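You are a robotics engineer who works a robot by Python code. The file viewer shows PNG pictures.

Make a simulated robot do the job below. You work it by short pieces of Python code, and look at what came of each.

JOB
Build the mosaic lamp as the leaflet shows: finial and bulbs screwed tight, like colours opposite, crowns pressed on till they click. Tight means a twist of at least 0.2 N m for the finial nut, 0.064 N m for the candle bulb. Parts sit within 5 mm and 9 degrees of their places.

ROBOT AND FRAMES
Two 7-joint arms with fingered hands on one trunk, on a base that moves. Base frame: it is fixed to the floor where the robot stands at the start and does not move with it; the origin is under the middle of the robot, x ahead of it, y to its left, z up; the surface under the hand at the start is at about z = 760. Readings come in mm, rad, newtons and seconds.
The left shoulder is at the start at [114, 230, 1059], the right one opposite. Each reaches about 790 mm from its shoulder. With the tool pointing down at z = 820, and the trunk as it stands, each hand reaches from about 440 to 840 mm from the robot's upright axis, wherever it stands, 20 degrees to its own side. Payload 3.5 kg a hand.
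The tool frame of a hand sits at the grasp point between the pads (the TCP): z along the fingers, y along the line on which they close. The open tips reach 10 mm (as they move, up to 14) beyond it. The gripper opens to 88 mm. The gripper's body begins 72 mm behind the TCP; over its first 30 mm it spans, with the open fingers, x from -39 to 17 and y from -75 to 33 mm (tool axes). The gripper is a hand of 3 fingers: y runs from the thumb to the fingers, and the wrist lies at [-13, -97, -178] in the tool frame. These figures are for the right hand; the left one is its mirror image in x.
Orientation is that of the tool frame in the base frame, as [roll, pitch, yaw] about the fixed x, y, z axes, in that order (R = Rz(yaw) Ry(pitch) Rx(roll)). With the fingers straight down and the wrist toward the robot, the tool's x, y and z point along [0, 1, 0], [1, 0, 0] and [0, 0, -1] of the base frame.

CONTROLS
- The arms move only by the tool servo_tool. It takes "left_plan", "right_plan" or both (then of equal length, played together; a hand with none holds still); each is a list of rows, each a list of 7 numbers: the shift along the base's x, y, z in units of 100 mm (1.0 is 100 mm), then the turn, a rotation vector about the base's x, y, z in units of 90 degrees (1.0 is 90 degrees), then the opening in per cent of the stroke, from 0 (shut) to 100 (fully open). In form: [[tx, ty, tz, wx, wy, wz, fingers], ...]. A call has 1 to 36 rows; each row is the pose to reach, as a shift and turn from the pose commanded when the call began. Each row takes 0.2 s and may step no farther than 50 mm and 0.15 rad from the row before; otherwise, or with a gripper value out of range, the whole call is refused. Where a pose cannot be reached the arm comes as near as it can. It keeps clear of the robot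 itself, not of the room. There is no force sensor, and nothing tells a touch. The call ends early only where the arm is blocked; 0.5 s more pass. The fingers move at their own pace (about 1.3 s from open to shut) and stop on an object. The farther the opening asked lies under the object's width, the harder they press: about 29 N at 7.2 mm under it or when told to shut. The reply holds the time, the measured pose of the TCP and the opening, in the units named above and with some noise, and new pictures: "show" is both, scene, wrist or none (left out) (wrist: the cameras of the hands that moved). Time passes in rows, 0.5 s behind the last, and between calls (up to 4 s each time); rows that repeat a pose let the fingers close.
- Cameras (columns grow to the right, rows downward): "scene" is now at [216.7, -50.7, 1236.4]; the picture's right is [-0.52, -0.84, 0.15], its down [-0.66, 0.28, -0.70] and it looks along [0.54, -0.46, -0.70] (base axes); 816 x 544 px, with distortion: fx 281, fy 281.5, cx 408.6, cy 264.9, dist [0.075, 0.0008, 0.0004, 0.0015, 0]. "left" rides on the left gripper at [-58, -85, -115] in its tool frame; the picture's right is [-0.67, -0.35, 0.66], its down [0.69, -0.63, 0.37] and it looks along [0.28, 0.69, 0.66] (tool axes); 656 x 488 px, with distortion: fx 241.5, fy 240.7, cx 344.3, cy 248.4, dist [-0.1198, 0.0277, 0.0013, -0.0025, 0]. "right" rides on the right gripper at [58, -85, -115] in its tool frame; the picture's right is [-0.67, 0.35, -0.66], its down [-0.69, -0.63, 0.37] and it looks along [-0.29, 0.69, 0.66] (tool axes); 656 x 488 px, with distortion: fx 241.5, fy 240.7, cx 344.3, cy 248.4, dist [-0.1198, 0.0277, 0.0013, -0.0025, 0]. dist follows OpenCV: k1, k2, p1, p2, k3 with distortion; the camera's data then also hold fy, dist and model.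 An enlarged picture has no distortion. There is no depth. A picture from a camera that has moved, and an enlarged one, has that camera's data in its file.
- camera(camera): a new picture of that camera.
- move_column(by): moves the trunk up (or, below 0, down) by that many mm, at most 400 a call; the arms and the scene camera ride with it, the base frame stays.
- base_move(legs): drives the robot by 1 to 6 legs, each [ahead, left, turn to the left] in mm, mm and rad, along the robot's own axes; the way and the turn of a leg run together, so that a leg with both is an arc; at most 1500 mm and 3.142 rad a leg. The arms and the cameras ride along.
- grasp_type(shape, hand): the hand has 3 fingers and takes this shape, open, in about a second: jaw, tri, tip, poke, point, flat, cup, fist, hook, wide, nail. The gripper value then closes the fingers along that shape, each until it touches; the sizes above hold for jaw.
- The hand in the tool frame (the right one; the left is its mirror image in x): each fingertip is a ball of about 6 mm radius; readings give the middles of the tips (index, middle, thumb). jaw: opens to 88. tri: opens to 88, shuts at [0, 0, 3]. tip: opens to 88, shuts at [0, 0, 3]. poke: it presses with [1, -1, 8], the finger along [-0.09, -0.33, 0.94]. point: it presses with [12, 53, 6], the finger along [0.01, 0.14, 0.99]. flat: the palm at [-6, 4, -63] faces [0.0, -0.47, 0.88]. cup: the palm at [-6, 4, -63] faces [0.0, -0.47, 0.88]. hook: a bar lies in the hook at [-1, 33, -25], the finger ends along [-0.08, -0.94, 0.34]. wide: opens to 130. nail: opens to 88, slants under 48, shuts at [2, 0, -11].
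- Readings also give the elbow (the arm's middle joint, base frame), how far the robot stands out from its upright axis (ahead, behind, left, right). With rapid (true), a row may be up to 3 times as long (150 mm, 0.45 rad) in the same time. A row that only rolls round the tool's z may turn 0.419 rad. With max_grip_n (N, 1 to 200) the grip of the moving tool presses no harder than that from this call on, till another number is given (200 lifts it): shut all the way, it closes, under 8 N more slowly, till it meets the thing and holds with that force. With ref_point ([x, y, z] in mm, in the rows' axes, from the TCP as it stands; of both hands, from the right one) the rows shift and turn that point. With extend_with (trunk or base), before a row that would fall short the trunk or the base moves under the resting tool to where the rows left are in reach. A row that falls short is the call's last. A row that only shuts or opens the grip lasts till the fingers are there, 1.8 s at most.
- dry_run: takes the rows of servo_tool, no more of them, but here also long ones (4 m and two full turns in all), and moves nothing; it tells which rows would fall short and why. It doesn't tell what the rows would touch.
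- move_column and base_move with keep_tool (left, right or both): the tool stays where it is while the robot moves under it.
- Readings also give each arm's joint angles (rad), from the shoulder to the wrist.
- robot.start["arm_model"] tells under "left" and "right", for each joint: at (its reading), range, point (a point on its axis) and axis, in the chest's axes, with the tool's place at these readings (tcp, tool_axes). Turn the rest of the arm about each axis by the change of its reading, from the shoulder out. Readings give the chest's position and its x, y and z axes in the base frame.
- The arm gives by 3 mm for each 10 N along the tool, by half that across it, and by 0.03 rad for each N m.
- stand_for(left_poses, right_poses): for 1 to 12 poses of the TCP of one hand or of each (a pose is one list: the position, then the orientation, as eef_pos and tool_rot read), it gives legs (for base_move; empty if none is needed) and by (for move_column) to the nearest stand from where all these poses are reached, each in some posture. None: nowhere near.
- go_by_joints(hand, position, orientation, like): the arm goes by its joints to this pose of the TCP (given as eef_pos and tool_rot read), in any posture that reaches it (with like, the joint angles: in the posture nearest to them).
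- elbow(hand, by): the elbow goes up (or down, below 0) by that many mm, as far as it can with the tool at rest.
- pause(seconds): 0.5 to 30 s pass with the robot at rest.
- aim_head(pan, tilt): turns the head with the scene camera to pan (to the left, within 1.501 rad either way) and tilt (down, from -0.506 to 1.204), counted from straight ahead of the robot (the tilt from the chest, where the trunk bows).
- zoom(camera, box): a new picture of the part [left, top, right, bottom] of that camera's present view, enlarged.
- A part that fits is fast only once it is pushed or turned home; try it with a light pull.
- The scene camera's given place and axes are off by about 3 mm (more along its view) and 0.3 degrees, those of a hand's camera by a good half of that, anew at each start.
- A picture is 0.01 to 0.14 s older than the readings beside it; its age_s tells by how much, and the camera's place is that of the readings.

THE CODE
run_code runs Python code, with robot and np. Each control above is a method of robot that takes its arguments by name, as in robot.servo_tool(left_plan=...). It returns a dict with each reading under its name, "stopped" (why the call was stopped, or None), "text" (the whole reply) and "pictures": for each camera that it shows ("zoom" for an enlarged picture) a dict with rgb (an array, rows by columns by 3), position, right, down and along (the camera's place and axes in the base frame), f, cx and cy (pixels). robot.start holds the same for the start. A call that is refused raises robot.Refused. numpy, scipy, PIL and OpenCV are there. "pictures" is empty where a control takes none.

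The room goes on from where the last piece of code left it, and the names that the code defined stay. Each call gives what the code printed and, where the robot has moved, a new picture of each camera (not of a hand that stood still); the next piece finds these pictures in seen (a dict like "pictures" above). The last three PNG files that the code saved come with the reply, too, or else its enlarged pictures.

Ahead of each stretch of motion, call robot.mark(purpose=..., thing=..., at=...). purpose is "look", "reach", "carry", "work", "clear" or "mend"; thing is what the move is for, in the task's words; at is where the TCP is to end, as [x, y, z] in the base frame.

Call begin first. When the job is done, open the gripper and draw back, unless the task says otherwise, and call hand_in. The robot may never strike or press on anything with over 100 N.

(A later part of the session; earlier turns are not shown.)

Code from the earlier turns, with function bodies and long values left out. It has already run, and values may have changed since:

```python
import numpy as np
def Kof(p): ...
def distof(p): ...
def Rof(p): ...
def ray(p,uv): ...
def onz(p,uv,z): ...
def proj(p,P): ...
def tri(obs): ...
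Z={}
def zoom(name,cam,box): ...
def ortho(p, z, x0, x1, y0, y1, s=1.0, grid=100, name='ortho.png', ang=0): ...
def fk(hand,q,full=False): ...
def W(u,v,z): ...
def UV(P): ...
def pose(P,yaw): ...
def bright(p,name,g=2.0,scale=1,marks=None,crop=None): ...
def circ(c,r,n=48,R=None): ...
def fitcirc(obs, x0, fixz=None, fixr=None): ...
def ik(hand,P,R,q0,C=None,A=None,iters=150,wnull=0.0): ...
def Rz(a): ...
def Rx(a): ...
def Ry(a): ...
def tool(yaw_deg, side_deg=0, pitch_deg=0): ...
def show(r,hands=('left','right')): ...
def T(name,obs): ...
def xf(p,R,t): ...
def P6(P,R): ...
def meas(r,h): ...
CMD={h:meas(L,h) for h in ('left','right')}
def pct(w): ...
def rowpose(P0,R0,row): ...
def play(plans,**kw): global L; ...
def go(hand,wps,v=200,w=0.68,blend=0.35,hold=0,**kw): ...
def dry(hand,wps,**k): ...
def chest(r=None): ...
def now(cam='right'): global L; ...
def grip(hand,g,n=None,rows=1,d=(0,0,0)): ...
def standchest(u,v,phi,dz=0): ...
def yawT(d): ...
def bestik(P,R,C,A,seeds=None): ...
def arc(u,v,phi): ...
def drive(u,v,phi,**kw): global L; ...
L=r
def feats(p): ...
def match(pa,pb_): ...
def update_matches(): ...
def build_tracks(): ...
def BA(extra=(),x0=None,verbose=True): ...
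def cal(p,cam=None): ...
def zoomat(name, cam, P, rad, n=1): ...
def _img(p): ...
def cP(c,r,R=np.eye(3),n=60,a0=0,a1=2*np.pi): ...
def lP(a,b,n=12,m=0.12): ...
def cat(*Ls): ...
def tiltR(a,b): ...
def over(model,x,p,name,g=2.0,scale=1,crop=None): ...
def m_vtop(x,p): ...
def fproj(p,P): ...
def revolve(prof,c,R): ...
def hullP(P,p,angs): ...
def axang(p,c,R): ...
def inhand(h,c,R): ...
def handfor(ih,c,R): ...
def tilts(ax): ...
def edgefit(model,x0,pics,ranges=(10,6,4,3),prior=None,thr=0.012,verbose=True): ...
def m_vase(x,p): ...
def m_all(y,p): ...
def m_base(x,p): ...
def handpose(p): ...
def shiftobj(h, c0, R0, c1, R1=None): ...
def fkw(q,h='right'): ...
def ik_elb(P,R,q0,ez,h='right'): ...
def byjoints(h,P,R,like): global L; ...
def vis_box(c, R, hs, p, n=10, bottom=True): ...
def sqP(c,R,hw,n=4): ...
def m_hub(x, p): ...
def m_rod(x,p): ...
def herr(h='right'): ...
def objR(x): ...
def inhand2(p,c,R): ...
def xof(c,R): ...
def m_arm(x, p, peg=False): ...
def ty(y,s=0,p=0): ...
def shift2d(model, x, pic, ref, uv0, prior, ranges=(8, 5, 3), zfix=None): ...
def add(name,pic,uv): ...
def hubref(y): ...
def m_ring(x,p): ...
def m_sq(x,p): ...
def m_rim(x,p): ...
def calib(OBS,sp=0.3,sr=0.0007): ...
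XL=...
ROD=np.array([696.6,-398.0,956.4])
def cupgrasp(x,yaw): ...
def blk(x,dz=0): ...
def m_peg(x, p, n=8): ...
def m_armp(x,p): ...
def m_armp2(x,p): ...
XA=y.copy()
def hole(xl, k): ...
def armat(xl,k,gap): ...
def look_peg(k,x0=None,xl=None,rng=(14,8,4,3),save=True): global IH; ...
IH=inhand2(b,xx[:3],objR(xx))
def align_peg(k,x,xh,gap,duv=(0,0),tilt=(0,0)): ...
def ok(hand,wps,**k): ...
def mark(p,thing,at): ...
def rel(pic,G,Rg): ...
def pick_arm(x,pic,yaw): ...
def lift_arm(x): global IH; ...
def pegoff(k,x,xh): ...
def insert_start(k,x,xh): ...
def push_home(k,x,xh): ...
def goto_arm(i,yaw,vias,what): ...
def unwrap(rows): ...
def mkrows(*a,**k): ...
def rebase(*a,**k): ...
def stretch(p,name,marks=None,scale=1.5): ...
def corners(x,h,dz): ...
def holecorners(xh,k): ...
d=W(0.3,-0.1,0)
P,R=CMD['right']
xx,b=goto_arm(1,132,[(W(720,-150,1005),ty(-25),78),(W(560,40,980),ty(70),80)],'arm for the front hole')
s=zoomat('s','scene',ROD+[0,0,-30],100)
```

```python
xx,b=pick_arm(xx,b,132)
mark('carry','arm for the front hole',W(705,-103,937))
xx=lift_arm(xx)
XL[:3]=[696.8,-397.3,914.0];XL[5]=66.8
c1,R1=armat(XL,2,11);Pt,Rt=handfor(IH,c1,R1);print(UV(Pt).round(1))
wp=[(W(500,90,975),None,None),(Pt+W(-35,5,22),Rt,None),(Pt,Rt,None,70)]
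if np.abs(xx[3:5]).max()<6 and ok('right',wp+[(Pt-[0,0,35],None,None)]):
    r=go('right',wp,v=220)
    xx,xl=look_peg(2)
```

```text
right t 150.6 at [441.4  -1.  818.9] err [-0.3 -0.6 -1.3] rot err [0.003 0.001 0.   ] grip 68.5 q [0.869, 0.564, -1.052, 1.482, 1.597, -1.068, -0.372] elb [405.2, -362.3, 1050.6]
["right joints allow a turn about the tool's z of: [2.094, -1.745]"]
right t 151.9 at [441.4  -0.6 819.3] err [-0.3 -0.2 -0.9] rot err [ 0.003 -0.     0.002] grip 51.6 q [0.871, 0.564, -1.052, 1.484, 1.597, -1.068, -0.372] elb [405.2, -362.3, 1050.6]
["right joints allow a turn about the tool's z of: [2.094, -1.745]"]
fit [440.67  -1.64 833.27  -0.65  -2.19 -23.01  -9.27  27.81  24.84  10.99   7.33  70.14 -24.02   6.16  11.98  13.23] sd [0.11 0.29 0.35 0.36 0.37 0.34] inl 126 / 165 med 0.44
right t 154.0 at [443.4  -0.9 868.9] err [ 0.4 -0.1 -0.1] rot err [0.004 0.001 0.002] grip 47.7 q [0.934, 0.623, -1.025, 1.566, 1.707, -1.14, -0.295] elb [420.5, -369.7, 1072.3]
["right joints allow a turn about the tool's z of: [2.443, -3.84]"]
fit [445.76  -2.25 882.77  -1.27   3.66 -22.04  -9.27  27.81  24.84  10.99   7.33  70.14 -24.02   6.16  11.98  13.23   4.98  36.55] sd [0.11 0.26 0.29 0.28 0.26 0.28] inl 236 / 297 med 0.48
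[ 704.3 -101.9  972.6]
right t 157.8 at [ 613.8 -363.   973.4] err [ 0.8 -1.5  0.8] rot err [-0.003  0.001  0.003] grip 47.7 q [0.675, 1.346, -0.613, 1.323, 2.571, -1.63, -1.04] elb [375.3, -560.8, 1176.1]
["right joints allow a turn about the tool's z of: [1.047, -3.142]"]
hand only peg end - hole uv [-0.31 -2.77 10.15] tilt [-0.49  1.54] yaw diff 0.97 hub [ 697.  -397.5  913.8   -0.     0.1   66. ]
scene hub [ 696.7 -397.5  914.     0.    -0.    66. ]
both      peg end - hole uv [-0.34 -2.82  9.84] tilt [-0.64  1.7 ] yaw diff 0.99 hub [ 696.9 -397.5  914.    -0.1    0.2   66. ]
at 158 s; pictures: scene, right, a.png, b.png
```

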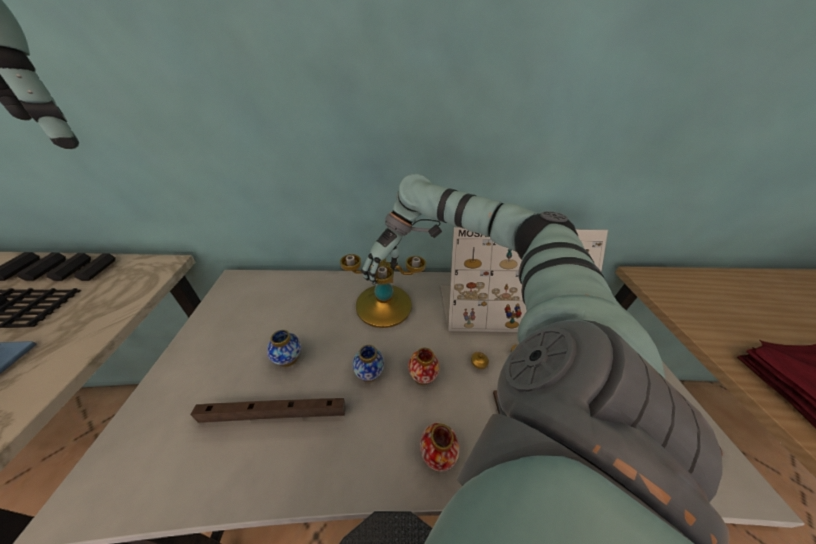

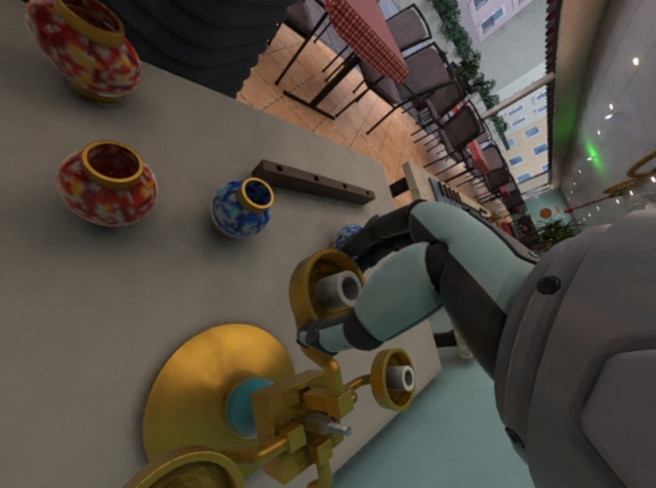

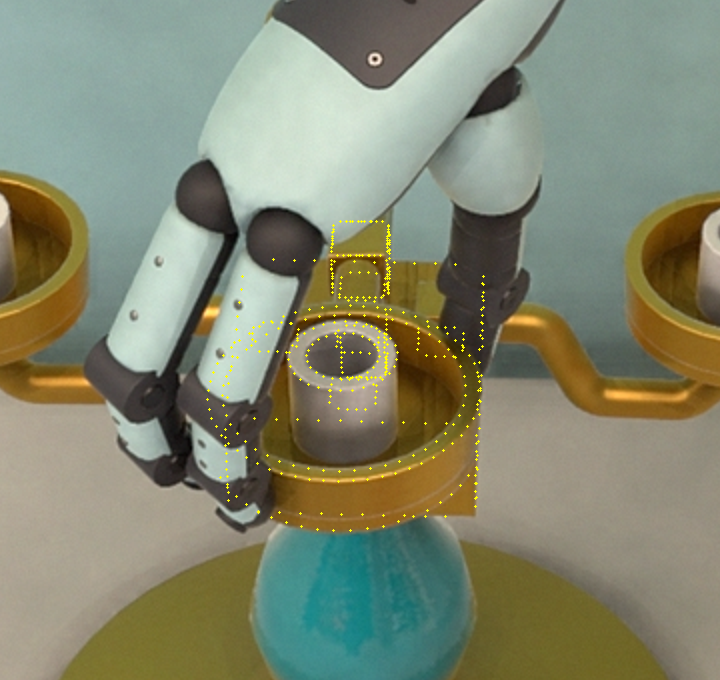

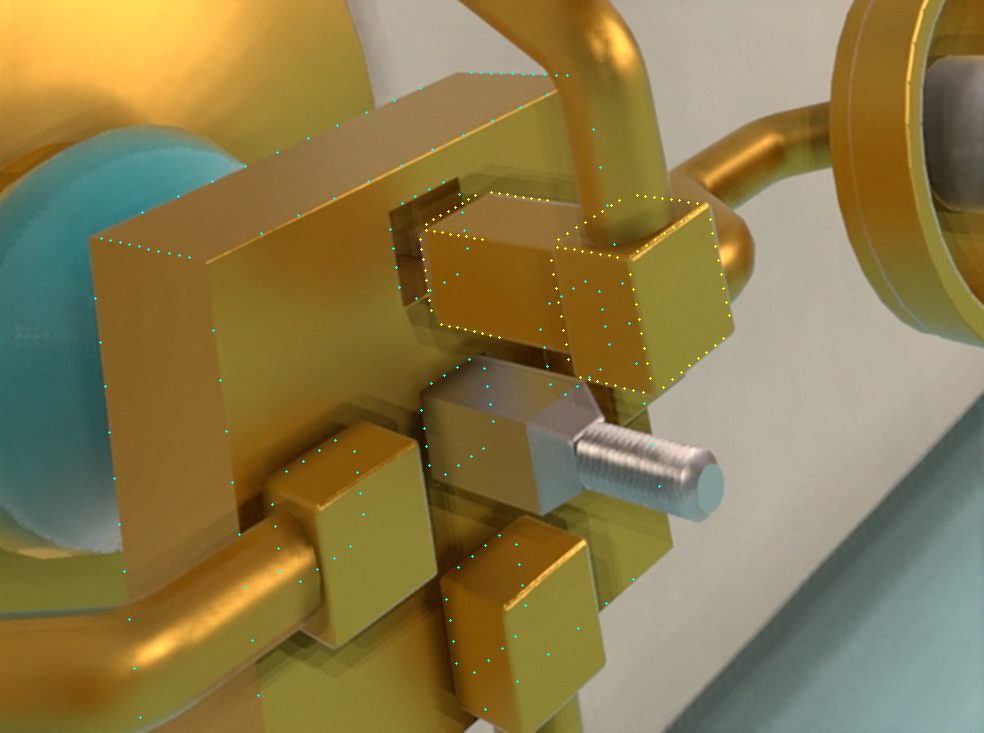

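```python
_=zoomat('r_red1','right',[438,-402,812],62);_=zoomat('r_blue2','right',[499,-284,812],62);_=zoomat('r_red2c','right',[277,-353,812],62)
xx,xl=insert_start(2,xx,xl)
```

```text
right t 159.2 at [ 613.2 -358.8  963.4] err [-0.3 -0.3  0.6] rot err [-0.003  0.003 -0.004] grip 47.7 q [0.632, 1.342, -0.592, 1.358, 2.522, -1.548, -1.066] elb [375.3, -564.9, 1172.2]
["right joints allow a turn about the tool's z of: [1.047, -3.142]"]
hand only peg end - hole uv [-0.71  0.63  1.68] tilt [ 0.87 -0.37] yaw diff -0.62 hub [ 696.4 -397.1  913.3    0.     0.1   66. ]
scene hub [ 696.9 -397.   914.     0.    -0.    66.5]
both      peg end - hole uv [-0.72  0.66  1.55] tilt [ 0.87 -0.41] yaw diff -0.72 hub [ 696.5 -397.1  913.3    0.     0.2   66. ]
right t 160.6 at [ 613.5 -358.8  958.3] err [-0.4  0.5  1.1] rot err [-0.002  0.004 -0.004] grip 47.7 q [0.628, 1.332, -0.592, 1.346, 2.515, -1.546, -1.077] elb [372.8, -565.7, 1170.7]
["right joints allow a turn about the tool's z of: [1.047, -3.142]"]
hand only peg end - hole uv [ 0.26  0.39 -4.55] tilt [ 0.99 -0.54] yaw diff -1.36 hub [ 696.5 -397.5  913.7    0.     0.    65.9]
scene hub [ 696.1 -396.2  913.9   -0.     0.    67.1]
both      peg end - hole uv [-0.1   0.09 -4.41] tilt [0.83 0.07] yaw diff -0.76 hub [ 696.6 -397.5  913.6    0.1    0.1   65.9]
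at 161 s; pictures: scene, right, a.png, b.png
```

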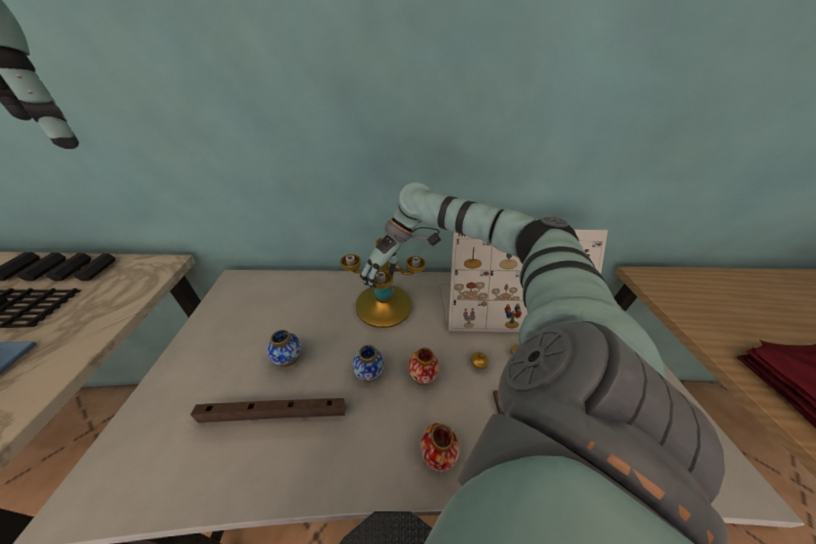

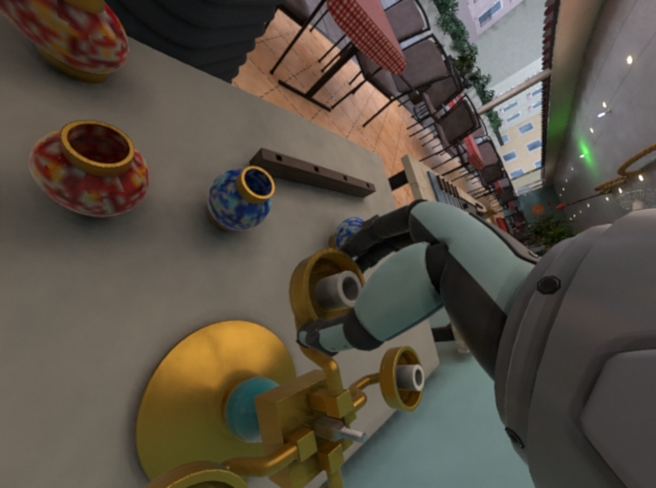

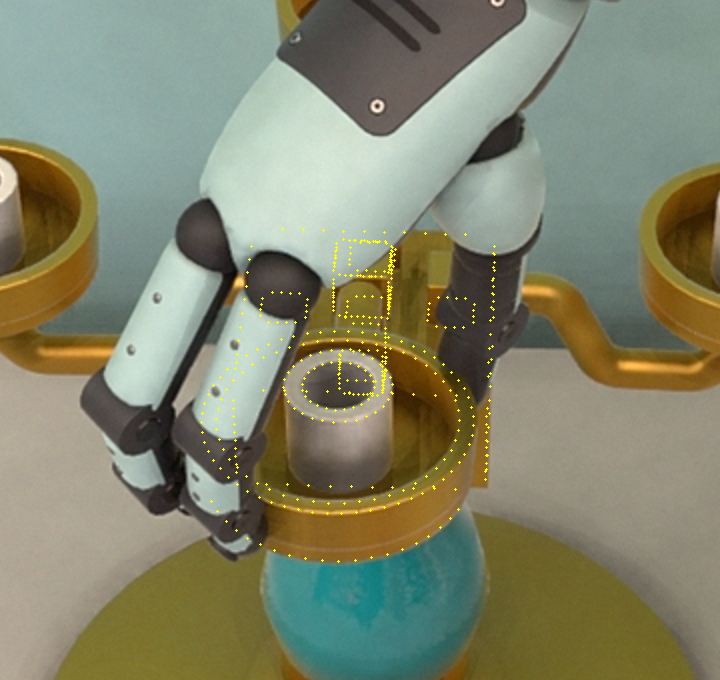

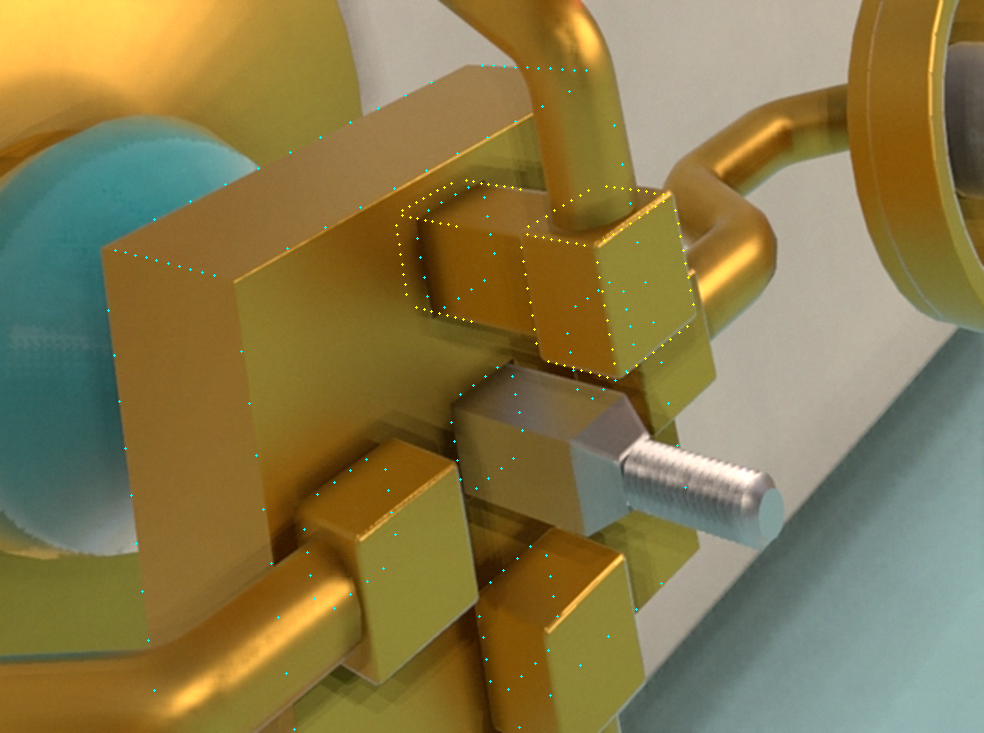

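```python
xx,xl=push_home(2,xx,xl)
```

```text
right t 162.9 at [ 613.5 -358.9  936.3] err [-0.4 -0.1 -0.2] rot err [-0.002  0.001 -0.001] grip 48.0 q [0.611, 1.299, -0.599, 1.323, 2.473, -1.524, -1.105] elb [373.0, -560.9, 1155.4]
["right joints allow a turn about the tool's z of: [0.873, -3.142]"]
hand only peg end - hole uv [  0.17  -0.05 -23.5 ] tilt [ 0.34 -0.53] yaw diff -0.35 hub [ 696.5 -395.9  914.    -0.     0.1   65.8]
scene hub [ 696.8 -396.3  914.    -0.     0.    67.4]
both      peg end - hole uv [  0.08  -0.13 -23.56] tilt [ 0.25 -0.35] yaw diff -0.1 hub [ 696.5 -395.9  914.1   -0.1    0.2   65.8]
at 163 s; pictures: scene, right, a.png, b.png
```

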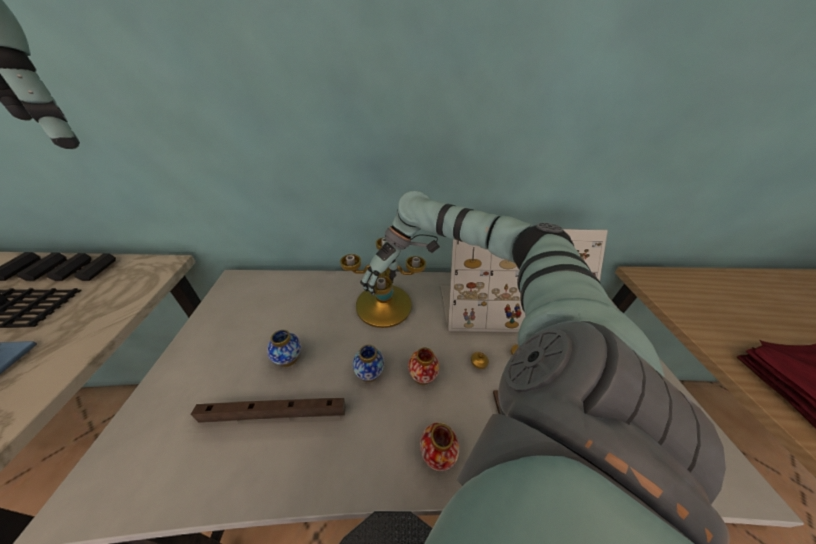

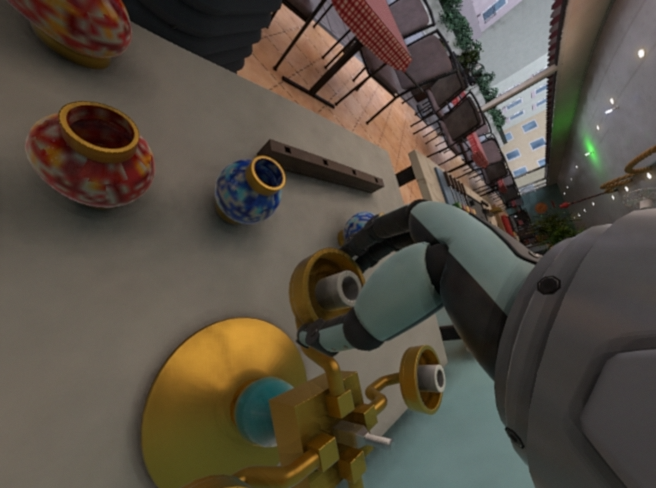

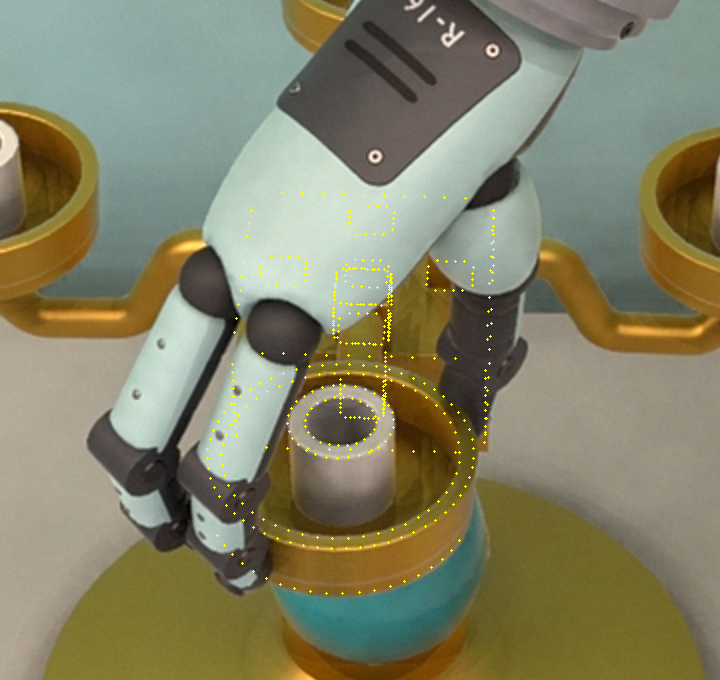

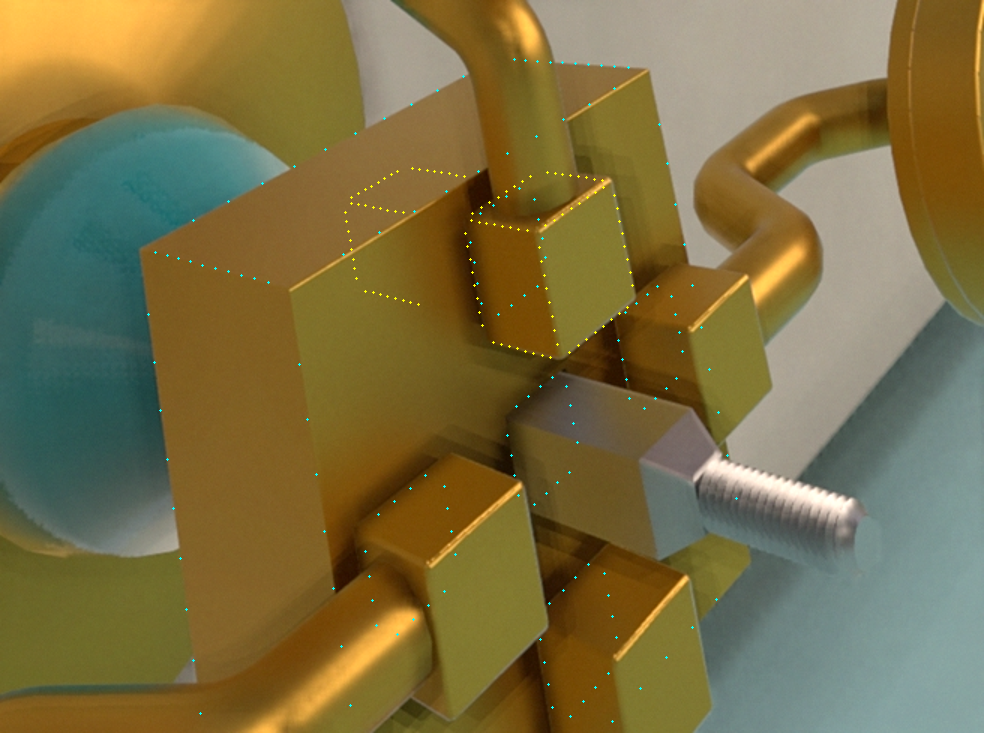

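```python
ZT=757.5
def m_cap(x,p):
    # centre of underside, tilts, 5 R, 6 edge height, 7 top height, 8 hole r
    R=tiltR(x[3],x[4]);c=np.array(x[:3]);o=R.T@(np.array(p['position'])-c);az=np.arctan2(o[1],o[0])
    return cat(cP(c,x[5],R,30,az-1.35,az+1.35),cP(c+R@[0,0,x[6]],x[5],R,60),cP(c+R@[0,0,x[7]],x[8],R,24))
c0=onz(Z['s1_bulb'],(728,102),772);print(UV(c0))
xc=edgefit(m_cap,[c0[0],c0[1],ZT,0,0,27,7,14,7],[Z['s1_bulb']],ranges=(10,6,4,3),prior=[9,9,0,0,0,5,3,4,2]);over(m_cap,xc,Z['s1_bulb'],'a.png',scale=3,crop=(630,50,800,180))
print(UV(xc[:3]))
P,R=CMD['right'];c=xc[:3]
wp1=[(P+[0,0,50],None,None,120)]
wp2=[(W(640,-300,1000),ty(50),80),(W(500,-620,930),ty(-25),80),(c+[0,0,75],ty(-45),85)]
print(ok('right',wp1+wp2+[(c+[0,0,9],None,None),(c+[0,0,80],None,None),(W(600,-400,1000),ty(0),None),(W(795,-103,990),ty(45),None),(W(795,-103,935),None,None)]))
```

```text
[ 421.13722255 -785.566261    772.        ]
fit [  91.42 -884.37  757.5     0.      0.     28.88    8.57   15.84    6.68] sd [0.15 0.41 0.16 0.39 0.45 0.25] inl 114 / 114 med 0.01
[ 420.164192   -783.54049421  757.5       ]
DRY: right hand would fall short: row 36 (row 36: joint 1, 5 at its end (1 is at the shoulder); short by 40.0 mm and 0.017 rad; another posture of the arm reaches the last pose; with extend_with the robot looks for a place from which the rows are in reach)
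False
at 163 s; pictures: scene, a.png
```

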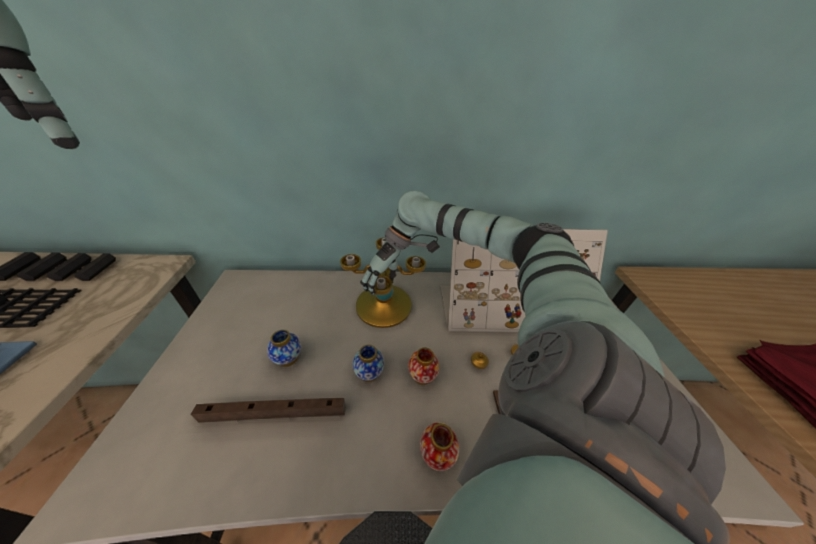

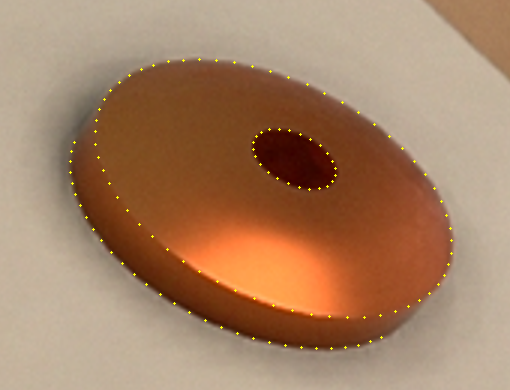

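```python
for v1,v2 in [(W(660,-330,985),W(600,-660,900)),(W(680,-300,985),W(640,-620,900))]:
  for y0 in (-45,-70):
    wp2=[(v1,ty(40),80),(v2,ty(-30),80),(c+[0,0,75],ty(y0),85)]
    print(y0,ok('right',wp1+wp2+[(c+[0,0,9],None,None),(c+[0,0,70],None,None),(v2,ty(-40),None),(v1,ty(0),None),(W(795,-103,995),ty(45),None),(W(795,-103,935),None,None)]))
```

```text
-45 True
-70 True
DRY: right hand would fall short: row 31, 32, 33, 36 (row 31: joint 2, 5 at its end (1 is at the shoulder); short by 51.0 mm and 0.105 rad; another posture of the arm reaches the last pose; with extend_with the robot looks for a place from which the rows are in reach)
-45 False
DRY: right hand would fall short: row 31, 32, 33, 36 (row 31: joint 2, 5 at its end (1 is at the shoulder); short by 51.0 mm and 0.105 rad; another posture of the arm reaches the last pose; with extend_with the robot looks for a place from which the rows are in reach)
-70 False
at 163 s; pictures: scene
```

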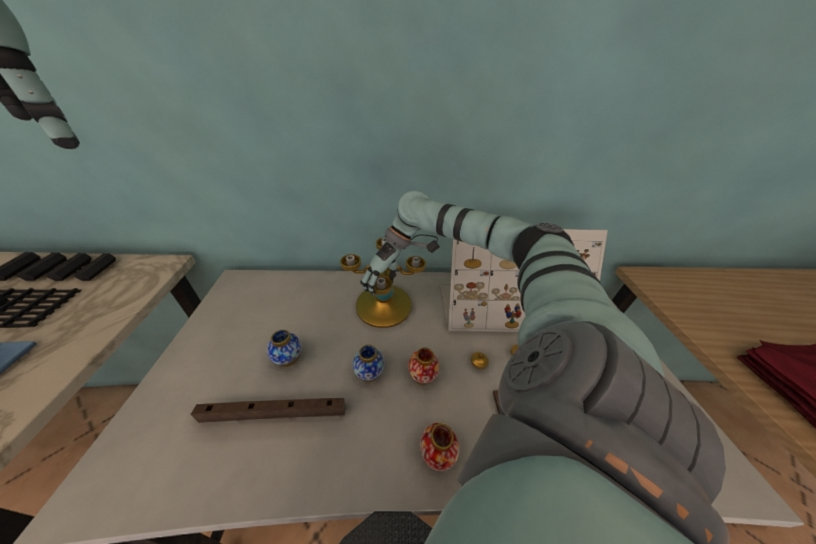

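```python
mark('clear','arm',wp1[0][0])
r=play({'right':[[0,0,-0.008,0,0,0,0.],[0,0,-0.008,0,0,0,77.]]})
r=grip('right',77) if L['right_grip_width']<64 else r
go('right',[(P+[0,0,50],None,None,120)])
mark('reach','cap',c+[0,0,9])
go('right',[(W(660,-300,990),ty(25),80)],v=220)
s=zoomat('s_lamp5','scene',ROD+[0,0,-30],105);bright(s,'a.png')
r=robot.elbow(hand='right',by=-float(L['right_elbow'][2]-1060));L=r;show(r,('right',))
```

```text
right t 164.2 at [ 614.7 -359.4  935.1] err [ 0.8 -0.6 -0.6] rot err [-0.002 -0.    -0.001] grip 69.8 q [0.611, 1.297, -0.599, 1.323, 2.471, -1.522, -1.105] elb [373.0, -558.7, 1157.6]
["right joints allow a turn about the tool's z of: [0.873, -3.142]"]
right t 165.5 at [ 614.3 -359.2  987.3] err [ 0.4 -0.4  0.8] rot err [-0.002 -0.    -0.001] grip 69.8 q [0.661, 1.374, -0.579, 1.377, 2.543, -1.59, -1.011] elb [371.8, -567.1, 1184.7]
["right joints allow a turn about the tool's z of: [1.047, -3.142]"]
right t 169.1 at [ 497.4 -529.5  989.5] err [ 0.6 -1.5 -0.5] rot err [ 0.    -0.003  0.001] grip 71.7 q [0.04, 2.393, -0.965, 2.217, 2.686, 0.267, -0.483] elb [259.8, -559.7, 1422.5]
["right joints allow a turn about the tool's z of: [0.175, -0.175]"]
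right [497.3, -529.5, 989.6] [3.139, 0.0, 1.621] grip 71.7 q [0.04, 2.393, -0.965, 2.217, 2.688, 0.267, -0.485] elb [258.6, -559.2, 1421.7]
t 169.5 chest [13.5, -164.0, 1220.4] [0.9114, 0.4053, -0.0707] rob [20.6, -160.3, 0.417] travel [-295.0, 159.0]
at 170 s; pictures: scene, right, a.png
```

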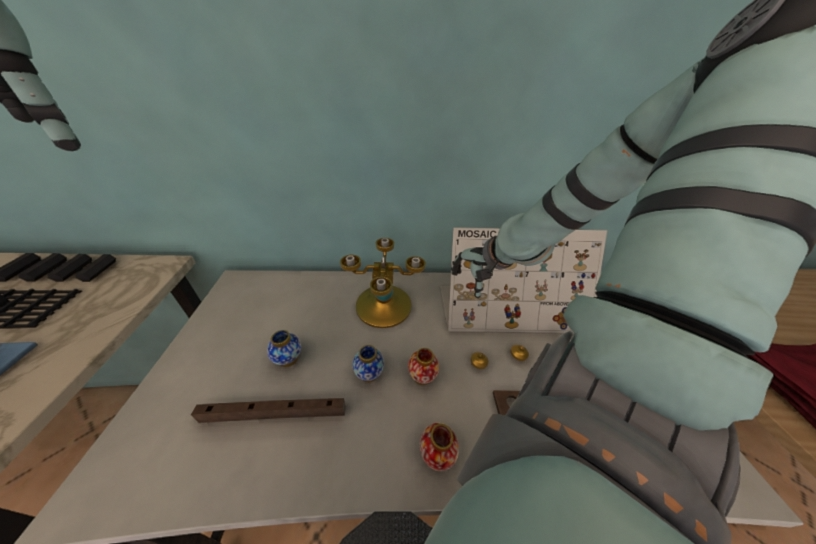

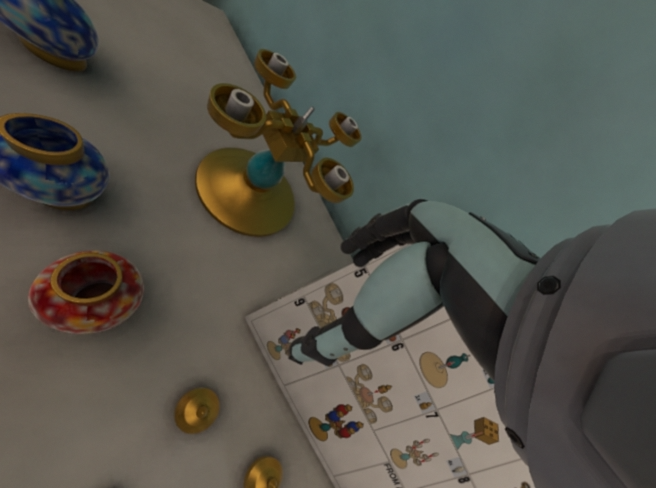

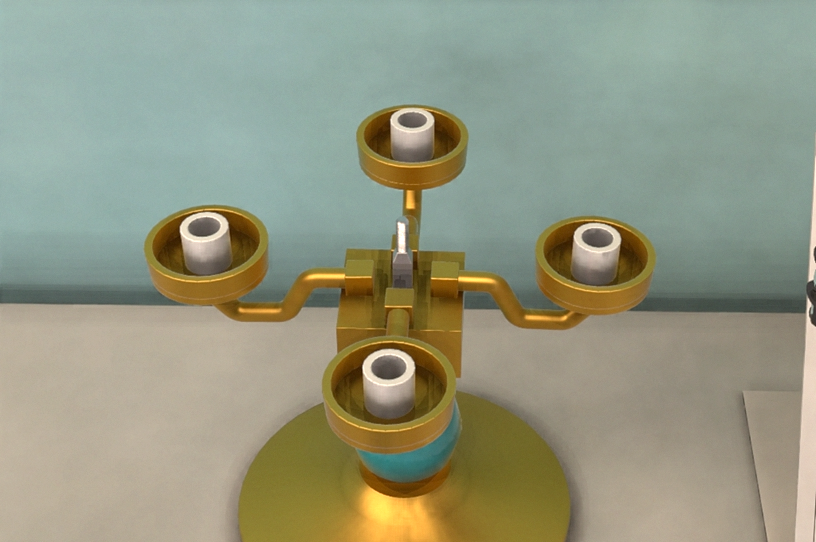

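```python
rl=zoomat('r_lamp5','right',ROD+[0,0,-25],120);rl2=zoomat('r_lamp5b','right',ROD+[0,0,-35],45);s=Z['s_lamp5']
xh=edgefit(m_hub,XL,[rl2,s],ranges=(8,5,3),prior=[3,3,1,.2,.2,2,0,0,0,0,0])
AL=[]
for k in range(4):
    c1,R1=armat(xh,k,-24.4);x0=np.r_[xof(c1,R1),XA[6:16]]
    x=edgefit(m_arm,x0,[rl,s],ranges=(8,5,3),prior=[3,3,3,3,3,3]+[0]*10,verbose=False);AL.append(x)
    print(k,'socket',UV(x[:3]).round(1),'tilt',x[3:5].round(1),'block top',blk(x)[2].round(1))
bright(rl2,'a.png')
_=zoomat('r_red1b','right',[438,-402,812],62)
qn=np.array(L['right_joint angles'])
def jpath(qa,qb):
    for t in (0.2,0.4,0.6,0.8):
        T_,R_,pts=fkw(qa+t*(qb-qa));print('   tcp',UV(T_).round(),'wrist',UV(pts[5]).round(),'elbow',UV(pts[3]).round(),'z axis',UV(R_[:,2]).round(2))
for yw in (-45,-70):
    qb,e=ik_elb(c+[0,0,110],ty(yw),np.array([-0.5,0.8,1.0,1.4,1.2,-1.1,0.3]),1040);print(yw,qb.round(2),round(e,2));jpath(qn,qb)
```

```text
fit [ 696.44 -396.66  914.24    0.05    0.03   66.22   29.     29.62   19.59    5.28    4.86] sd [0.24 0.08 0.18 0.16 0.17 0.19] inl 165 / 285 med 0.76
0 socket [ 885.3 -105.9  948.8] tilt [0.4 1.1] block top 926.3
1 socket [797.1 -12.5 949.2] tilt [-1.   0.6] block top 926.6
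2 socket [ 703.9 -100.2  949.3] tilt [-0.1 -1.4] block top 926.9
3 socket [ 792.1 -193.8  949.1] tilt [2.1 1.4] block top 926.7
-45 [-0.81  0.23  1.43  1.48  1.19 -1.18  0.34] 0.0
   tcp [ 629. -156.  959.] wrist [ 605. -281. 1116.] elbow [ 499. -460. 1315.] z axis [-0.17  0.25 -0.95]
   tcp [ 661. -117.  983.] wrist [ 635. -276. 1106.] elbow [ 484. -500. 1203.] z axis [-0.12  0.45 -0.88]
   tcp [ 741. -236.  986.] wrist [ 652. -381. 1097.] elbow [ 409. -533. 1109.] z axis [ 0.12  0.49 -0.86]
   tcp [ 714. -514.  927.] wrist [ 576. -569. 1065.] elbow [ 290. -541. 1052.] z axis [ 0.26  0.24 -0.93]
-70 [-0.81  0.25  1.33  1.57  0.89 -1.32  1.03] 0.0
   tcp [ 614. -159.  952.] wrist [ 599. -283. 1113.] elbow [ 499. -460. 1316.] z axis [-0.24  0.25 -0.94]
   tcp [ 635. -120.  964.] wrist [ 623. -272. 1098.] elbow [ 484. -500. 1203.] z axis [-0.24  0.42 -0.88]
   tcp [ 716. -226.  960.] wrist [ 640. -363. 1089.] elbow [ 410. -533. 1110.] z axis [-0.02  0.48 -0.88]
   tcp [ 705. -499.  907.] wrist [ 579. -537. 1062.] elbow [ 292. -541. 1053.] z axis [ 0.17  0.29 -0.94]
at 170 s; pictures: a.png
```

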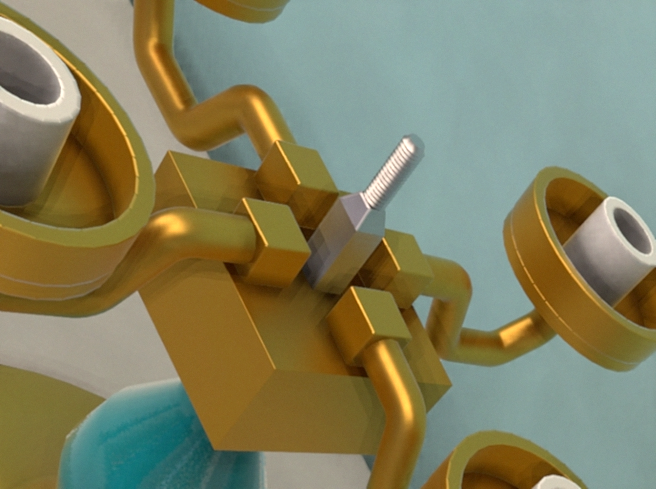

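```python
HANDPTS=np.array([[0,55,5],[0,-50,5],[0,0,-60],[0,55,-40],[58,-85,-115],[-13,-97,-178],[-13,-60,-120]],float);HANDR=np.array([12,12,35,18,30,55,50])
def clearance(q,lamptop=960):
    T_,R_,pts=fkw(q)
    P=np.vstack([T_+HANDPTS@R_.T,[pts[3]*(1-t)+pts[5]*t for t in (0,.25,.5,.75)]]);rad=np.r_[HANDR,60,50,45,45]
    U=np.array([UV(p) for p in P]);out={}
    dr=np.maximum(np.hypot(U[:,0]-795,U[:,1]+103)-125,0);out['lamp']=(np.hypot(dr,np.maximum(U[:,2]-lamptop,0))-rad).min()
    a=np.array([682,760.]);b_=np.array([842,1025.]);t=np.clip(((U[:,[0,2]]-a)@(b_-a))/((b_-a)@(b_-a)),0,1)
    d2=np.linalg.norm(U[:,[0,2]]-(a+t[:,None]*(b_-a)),axis=1);dv=np.maximum(np.maximum(U[:,1]+290,-722-U[:,1]),0)
    out['leaf']=(np.hypot(d2,dv)-rad).min();out['wall']=(955-U[:,0]-rad).min();out['low']=(U[:,2]-rad-np.where(U[:,1]>-270,860,835)).min()
    return out
def jclear(qa,qb,**k):
    cs=[clearance(qa+t*(qb-qa),**k) for t in np.linspace(0.05,0.95,13)];return {n:round(min(c[n] for c in cs)) for n in cs[0]}
res=[]
for u,v,z in [(480,-600,1000),(480,-600,1080),(450,-720,950),(450,-720,1050),(520,-450,1050),(430,-500,1000)]:
    for yw in (-80,-45,-10):
        for ez in (1050,1120):
            qb,e=ik_elb(W(u,v,z),ty(yw),np.array([-0.5,0.8,1.0,1.7,1.2,-1.3,0.5]),ez)
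            if e<0.5:
                cl=jclear(qn,qb);res.append((min(cl.values()),(u,v,z,yw,ez),qb.round(2),cl))
for r_ in sorted(res,key=lambda r:-r[0])[:10]: print(r_)
```

```text
(43, (480, -600, 1080, -80, 1120), array([-1.02,  0.59,  1.43,  2.32,  2.04, -2.82,  2.7 ]), {'lamp': 43, 'leaf': 121, 'wall': 263, 'low': 57})
(41, (480, -600, 1000, -80, 1050), array([-0.79,  0.39,  1.26,  2.32,  1.51, -2.62,  2.35]), {'lamp': 41, 'leaf': 121, 'wall': 264, 'low': 57})
(41, (480, -600, 1000, -45, 1120), array([-1.11,  0.31,  1.22,  2.31,  1.28, -1.66,  1.37]), {'lamp': 41, 'leaf': 115, 'wall': 260, 'low': 47})
(37, (480, -600, 1080, -45, 1120), array([-1.04,  0.41,  1.53,  2.33,  1.65, -2.04,  1.49]), {'lamp': 37, 'leaf': 120, 'wall': 261, 'low': 67})
(36, (480, -600, 1000, -45, 1050), array([-0.85,  0.24,  1.38,  2.32,  1.33, -1.93,  1.29]), {'lamp': 36, 'leaf': 121, 'wall': 261, 'low': 67})
(33, (480, -600, 1080, -45, 1050), array([-0.74,  0.42,  1.67,  2.33,  1.79, -2.48,  1.56]), {'lamp': 33, 'leaf': 126, 'wall': 261, 'low': 80})
(33, (480, -600, 1080, -10, 1120), array([-1.06,  0.35,  1.59,  2.17,  1.88, -1.74,  0.62]), {'lamp': 33, 'leaf': 117, 'wall': 256, 'low': 71})
(32, (480, -600, 1000, -10, 1120), array([-1.11,  0.26,  1.3 ,  2.15,  1.62, -1.38,  0.44]), {'lamp': 32, 'leaf': 112, 'wall': 256, 'low': 55})
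(31, (480, -600, 1000, -10, 1050), array([-0.85,  0.21,  1.5 ,  2.16,  1.67, -1.73,  0.47]), {'lamp': 31, 'leaf': 118, 'wall': 256, 'low': 73})
(30, (450, -720, 1050, -80, 1120), array([-1.03,  0.44,  1.47,  1.99,  1.42, -2.13,  1.81]), {'lamp': 30, 'leaf': 95, 'wall': 249, 'low': 61})
at 170 s; pictures: none, as the robot has not moved
```

```python
for yw in (-45,-20,0):
    print(yw,ok('right',[(W(560,-560,990),ty((yw+25)/2),80),(c+[0,0,190],ty(yw),85)]),ok('right',[(W(560,-560,990),ty((yw+25)/2),80),(c+[0,0,190],ty(yw),85),(c+[0,0,9],None,None)]))
```

```text
-45 True True
-20 True True
0 True True
at 170 s; pictures: scene
```

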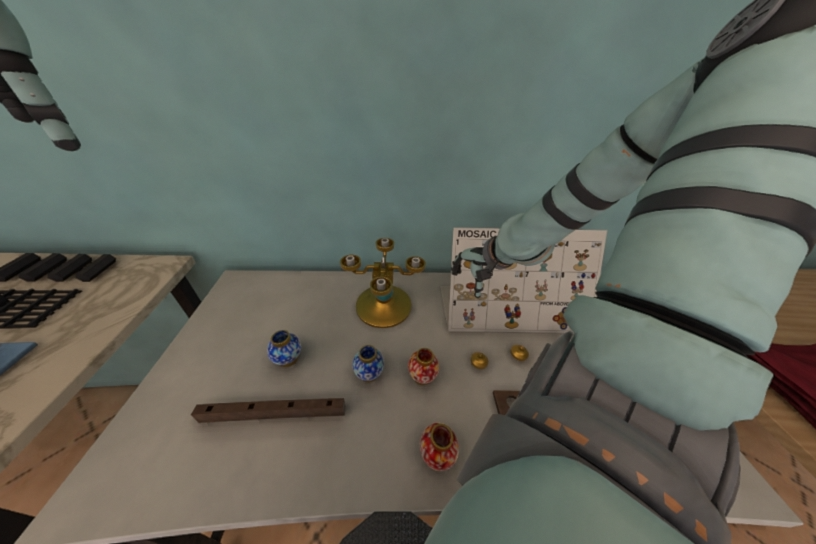

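```python
r=go('right',[(W(560,-560,990),ty(0),80),(c+[0,0,200],ty(-30),85)],v=220)
qn=np.array(L['right_joint angles'])
for yw in (-30,-50):
  for z in (110,150):
    qb,e=ik_elb(c+[0,0,z],ty(yw),np.array([-0.5,0.8,1.0,1.4,1.2,-1.1,0.3]),1040);print(yw,z,qb.round(2),round(e,2),jclear(qn,qb));jpath(qn,qb)
```

```text
right t 173.0 at [  90.  -883.6  958.5] err [-1.4  0.8  1. ] rot err [ 0.004 -0.001  0.002] grip 75.7 q [-0.405, 1.742, -2.182, 1.501, 1.569, 1.497, 0.763] elb [225.3, -651.8, 1261.5]
["right joints allow a turn about the tool's z of: [1.047, -1.222]"]
-30 110 [-0.78  0.26  1.49  1.37  1.41 -1.24 -0.06] 0.0 {'lamp': 186, 'leaf': -15, 'wall': 240, 'low': -203}
   tcp [ 418. -597.  724.] wrist [ 356. -639.  913.] elbow [ 424. -544. 1176.] z axis [-0.18  0.31 -0.93]
   tcp [ 499. -418.  659.] wrist [ 432. -505.  830.] elbow [ 380. -548. 1109.] z axis [-0.17  0.45 -0.88]
   tcp [ 616. -405.  708.] wrist [ 520. -487.  867.] elbow [ 322. -545. 1067.] z axis [-0.01  0.42 -0.91]
   tcp [ 628. -579.  789.] wrist [ 511. -609.  953.] elbow [ 249. -538. 1045.] z axis [ 0.11  0.22 -0.97]
-30 150 [-0.77  0.28  1.61  1.45  1.43 -1.41  0.03] 0.0 {'lamp': 160, 'leaf': -13, 'wall': 223, 'low': -201}
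   tcp [ 420. -586.  721.] wrist [ 360. -631.  910.] elbow [ 425. -544. 1176.] z axis [-0.19  0.33 -0.92]
   tcp [ 508. -398.  666.] wrist [ 445. -490.  835.] elbow [ 383. -547. 1110.] z axis [-0.19  0.48 -0.86]
   tcp [ 632. -387.  731.] wrist [ 539. -477.  887.] elbow [ 327. -545. 1068.] z axis [-0.03  0.45 -0.89]
   tcp [ 643. -573.  825.] wrist [ 526. -609.  987.] elbow [ 254. -539. 1046.] z axis [ 0.11  0.24 -0.96]
-50 110 [-0.81  0.23  1.4   1.51  1.11 -1.19  0.49] 0.0 {'lamp': 171, 'leaf': -4, 'wall': 256, 'low': -206}
   tcp [ 398. -583.  725.] wrist [ 343. -636.  914.] elbow [ 422. -546. 1175.] z axis [-0.21  0.39 -0.9 ]
   tcp [ 465. -391.  662.] wrist [ 409. -495.  827.] elbow [ 374. -549. 1107.] z axis [-0.22  0.57 -0.8 ]
   tcp [ 588. -368.  704.] wrist [ 498. -464.  859.] elbow [ 314. -545. 1064.] z axis [-0.04  0.54 -0.84]
   tcp [ 623. -550.  781.] wrist [ 505. -576.  944.] elbow [ 239. -535. 1043.] z axis [ 0.13  0.29 -0.95]
-50 150 [-0.79  0.24  1.51  1.58  1.16 -1.37  0.53] 0.0 {'lamp': 148, 'leaf': -10, 'wall': 238, 'low': -204}
   tcp [ 400. -574.  722.] wrist [ 347. -628.  910.] elbow [ 423. -545. 1175.] z axis [-0.22  0.4  -0.89]
   tcp [ 474. -374.  668.] wrist [ 422. -481.  832.] elbow [ 377. -548. 1108.] z axis [-0.24  0.58 -0.78]
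   tcp [ 604. -354.  725.] wrist [ 517. -455.  878.] elbow [ 318. -545. 1065.] z axis [-0.06  0.55 -0.83]
   tcp [ 637. -547.  814.] wrist [ 520. -577.  978.] elbow [ 243. -537. 1043.] z axis [ 0.13  0.3  -0.94]
at 173 s; pictures: scene, right
```

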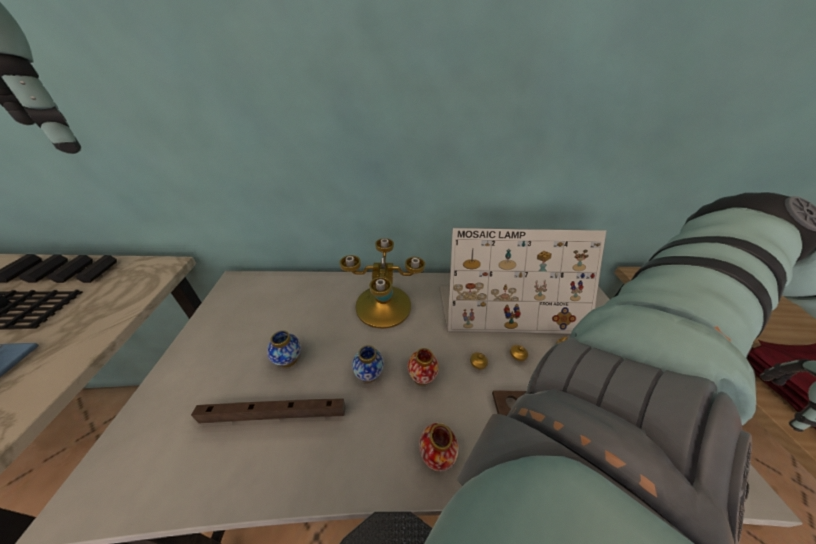

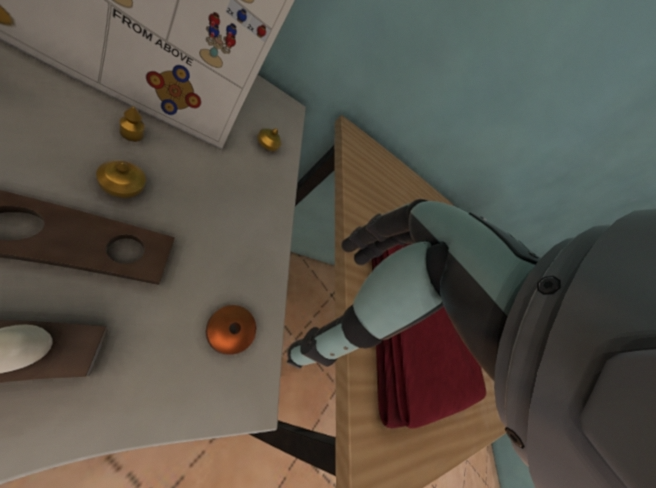

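```python
b=zoomat('r_cap','right',c+[0,0,8],50)
xc=edgefit(m_cap,xc,[b,Z['s1_bulb']],ranges=(14,8,4,3),prior=[9,9,3,0,0,5,3,4,2]);over(m_cap,xc,b,'a.png')
_=zoomat('r_bulb4','right',W(395,-670,800),50);_=zoomat('r_cr4b','right',[395,-993,780],45)
def allik(P,R,ez,h='right'):
    sols=[]
    for s in ([0.5,1,-0.3,1.4,1.2,-1.5,1.0],[0.5,1,-0.3,1.4,2.4,-1.5,-1],[0.5,1,-0.3,1.4,-0.8,1.5,0],[0.5,1,-0.3,1.4,-2.0,1.5,2.0],[0.5,1,-.3,1.4,0.3,1.5,-2.]):
        q,e=ik_elb(P,R,np.array(s,float),ez)
        if e<0.5 and not any(np.abs(q-x).max()<0.2 for x in sols): sols.append(q)
    return sols
for yw in (-90,-45,0,45,90,135):
    print(yw,[q.round(1).tolist() for q in allik(W(795,-103,950),ty(yw),1085)])
print('cap',[q.round(1).tolist() for q in allik(c+[0,0,100],ty(-40),1010)])
```

```text
fit [  91.27 -882.07  759.27    0.      0.     28.86    8.69   15.93    6.8 ] sd [0.06 0.1  0.3  0.06 0.32 0.36 0.08] inl 220 / 228 med 0.24
-90 [[1.1, 0.4, 0.4, 0.6, 0.4, -2.6, 2.9], [1.3, 0.9, -1.3, 0.6, -2.8, 2.3, -1.6], [1.1, 0.4, 0.4, 0.6, 1.5, 2.6, -2.3]]
-45 [[0.7, 0.8, -0.3, 1.3, 1.2, -2.4, 2.5], [1.1, 1.2, -1.2, 1.3, -2.8, 1.9, -1.8], [0.7, 0.8, -0.3, 1.3, 2.5, 2.4, -2.4]]
0 [[0.5, 1.0, -0.2, 1.5, 1.0, -1.7, 1.6], [0.5, 0.8, 0.0, 1.5, 2.8, 1.9, -2.9]]
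45 [[0.4, 1.0, -0.1, 1.4, 1.4, -1.3, 0.4], [0.4, 1.0, -0.1, 1.4, -2.5, 1.3, 2.8]]
90 [[0.6, 0.9, 0.2, 1.0, 1.8, -1.8, -0.5], [0.6, 0.9, 0.2, 1.0, -2.5, 1.8, 1.5]]
135 []
cap [[-0.6, 0.2, 1.6, 1.4, 1.2, -1.3, 0.1]]
at 173 s; pictures: a.png
```

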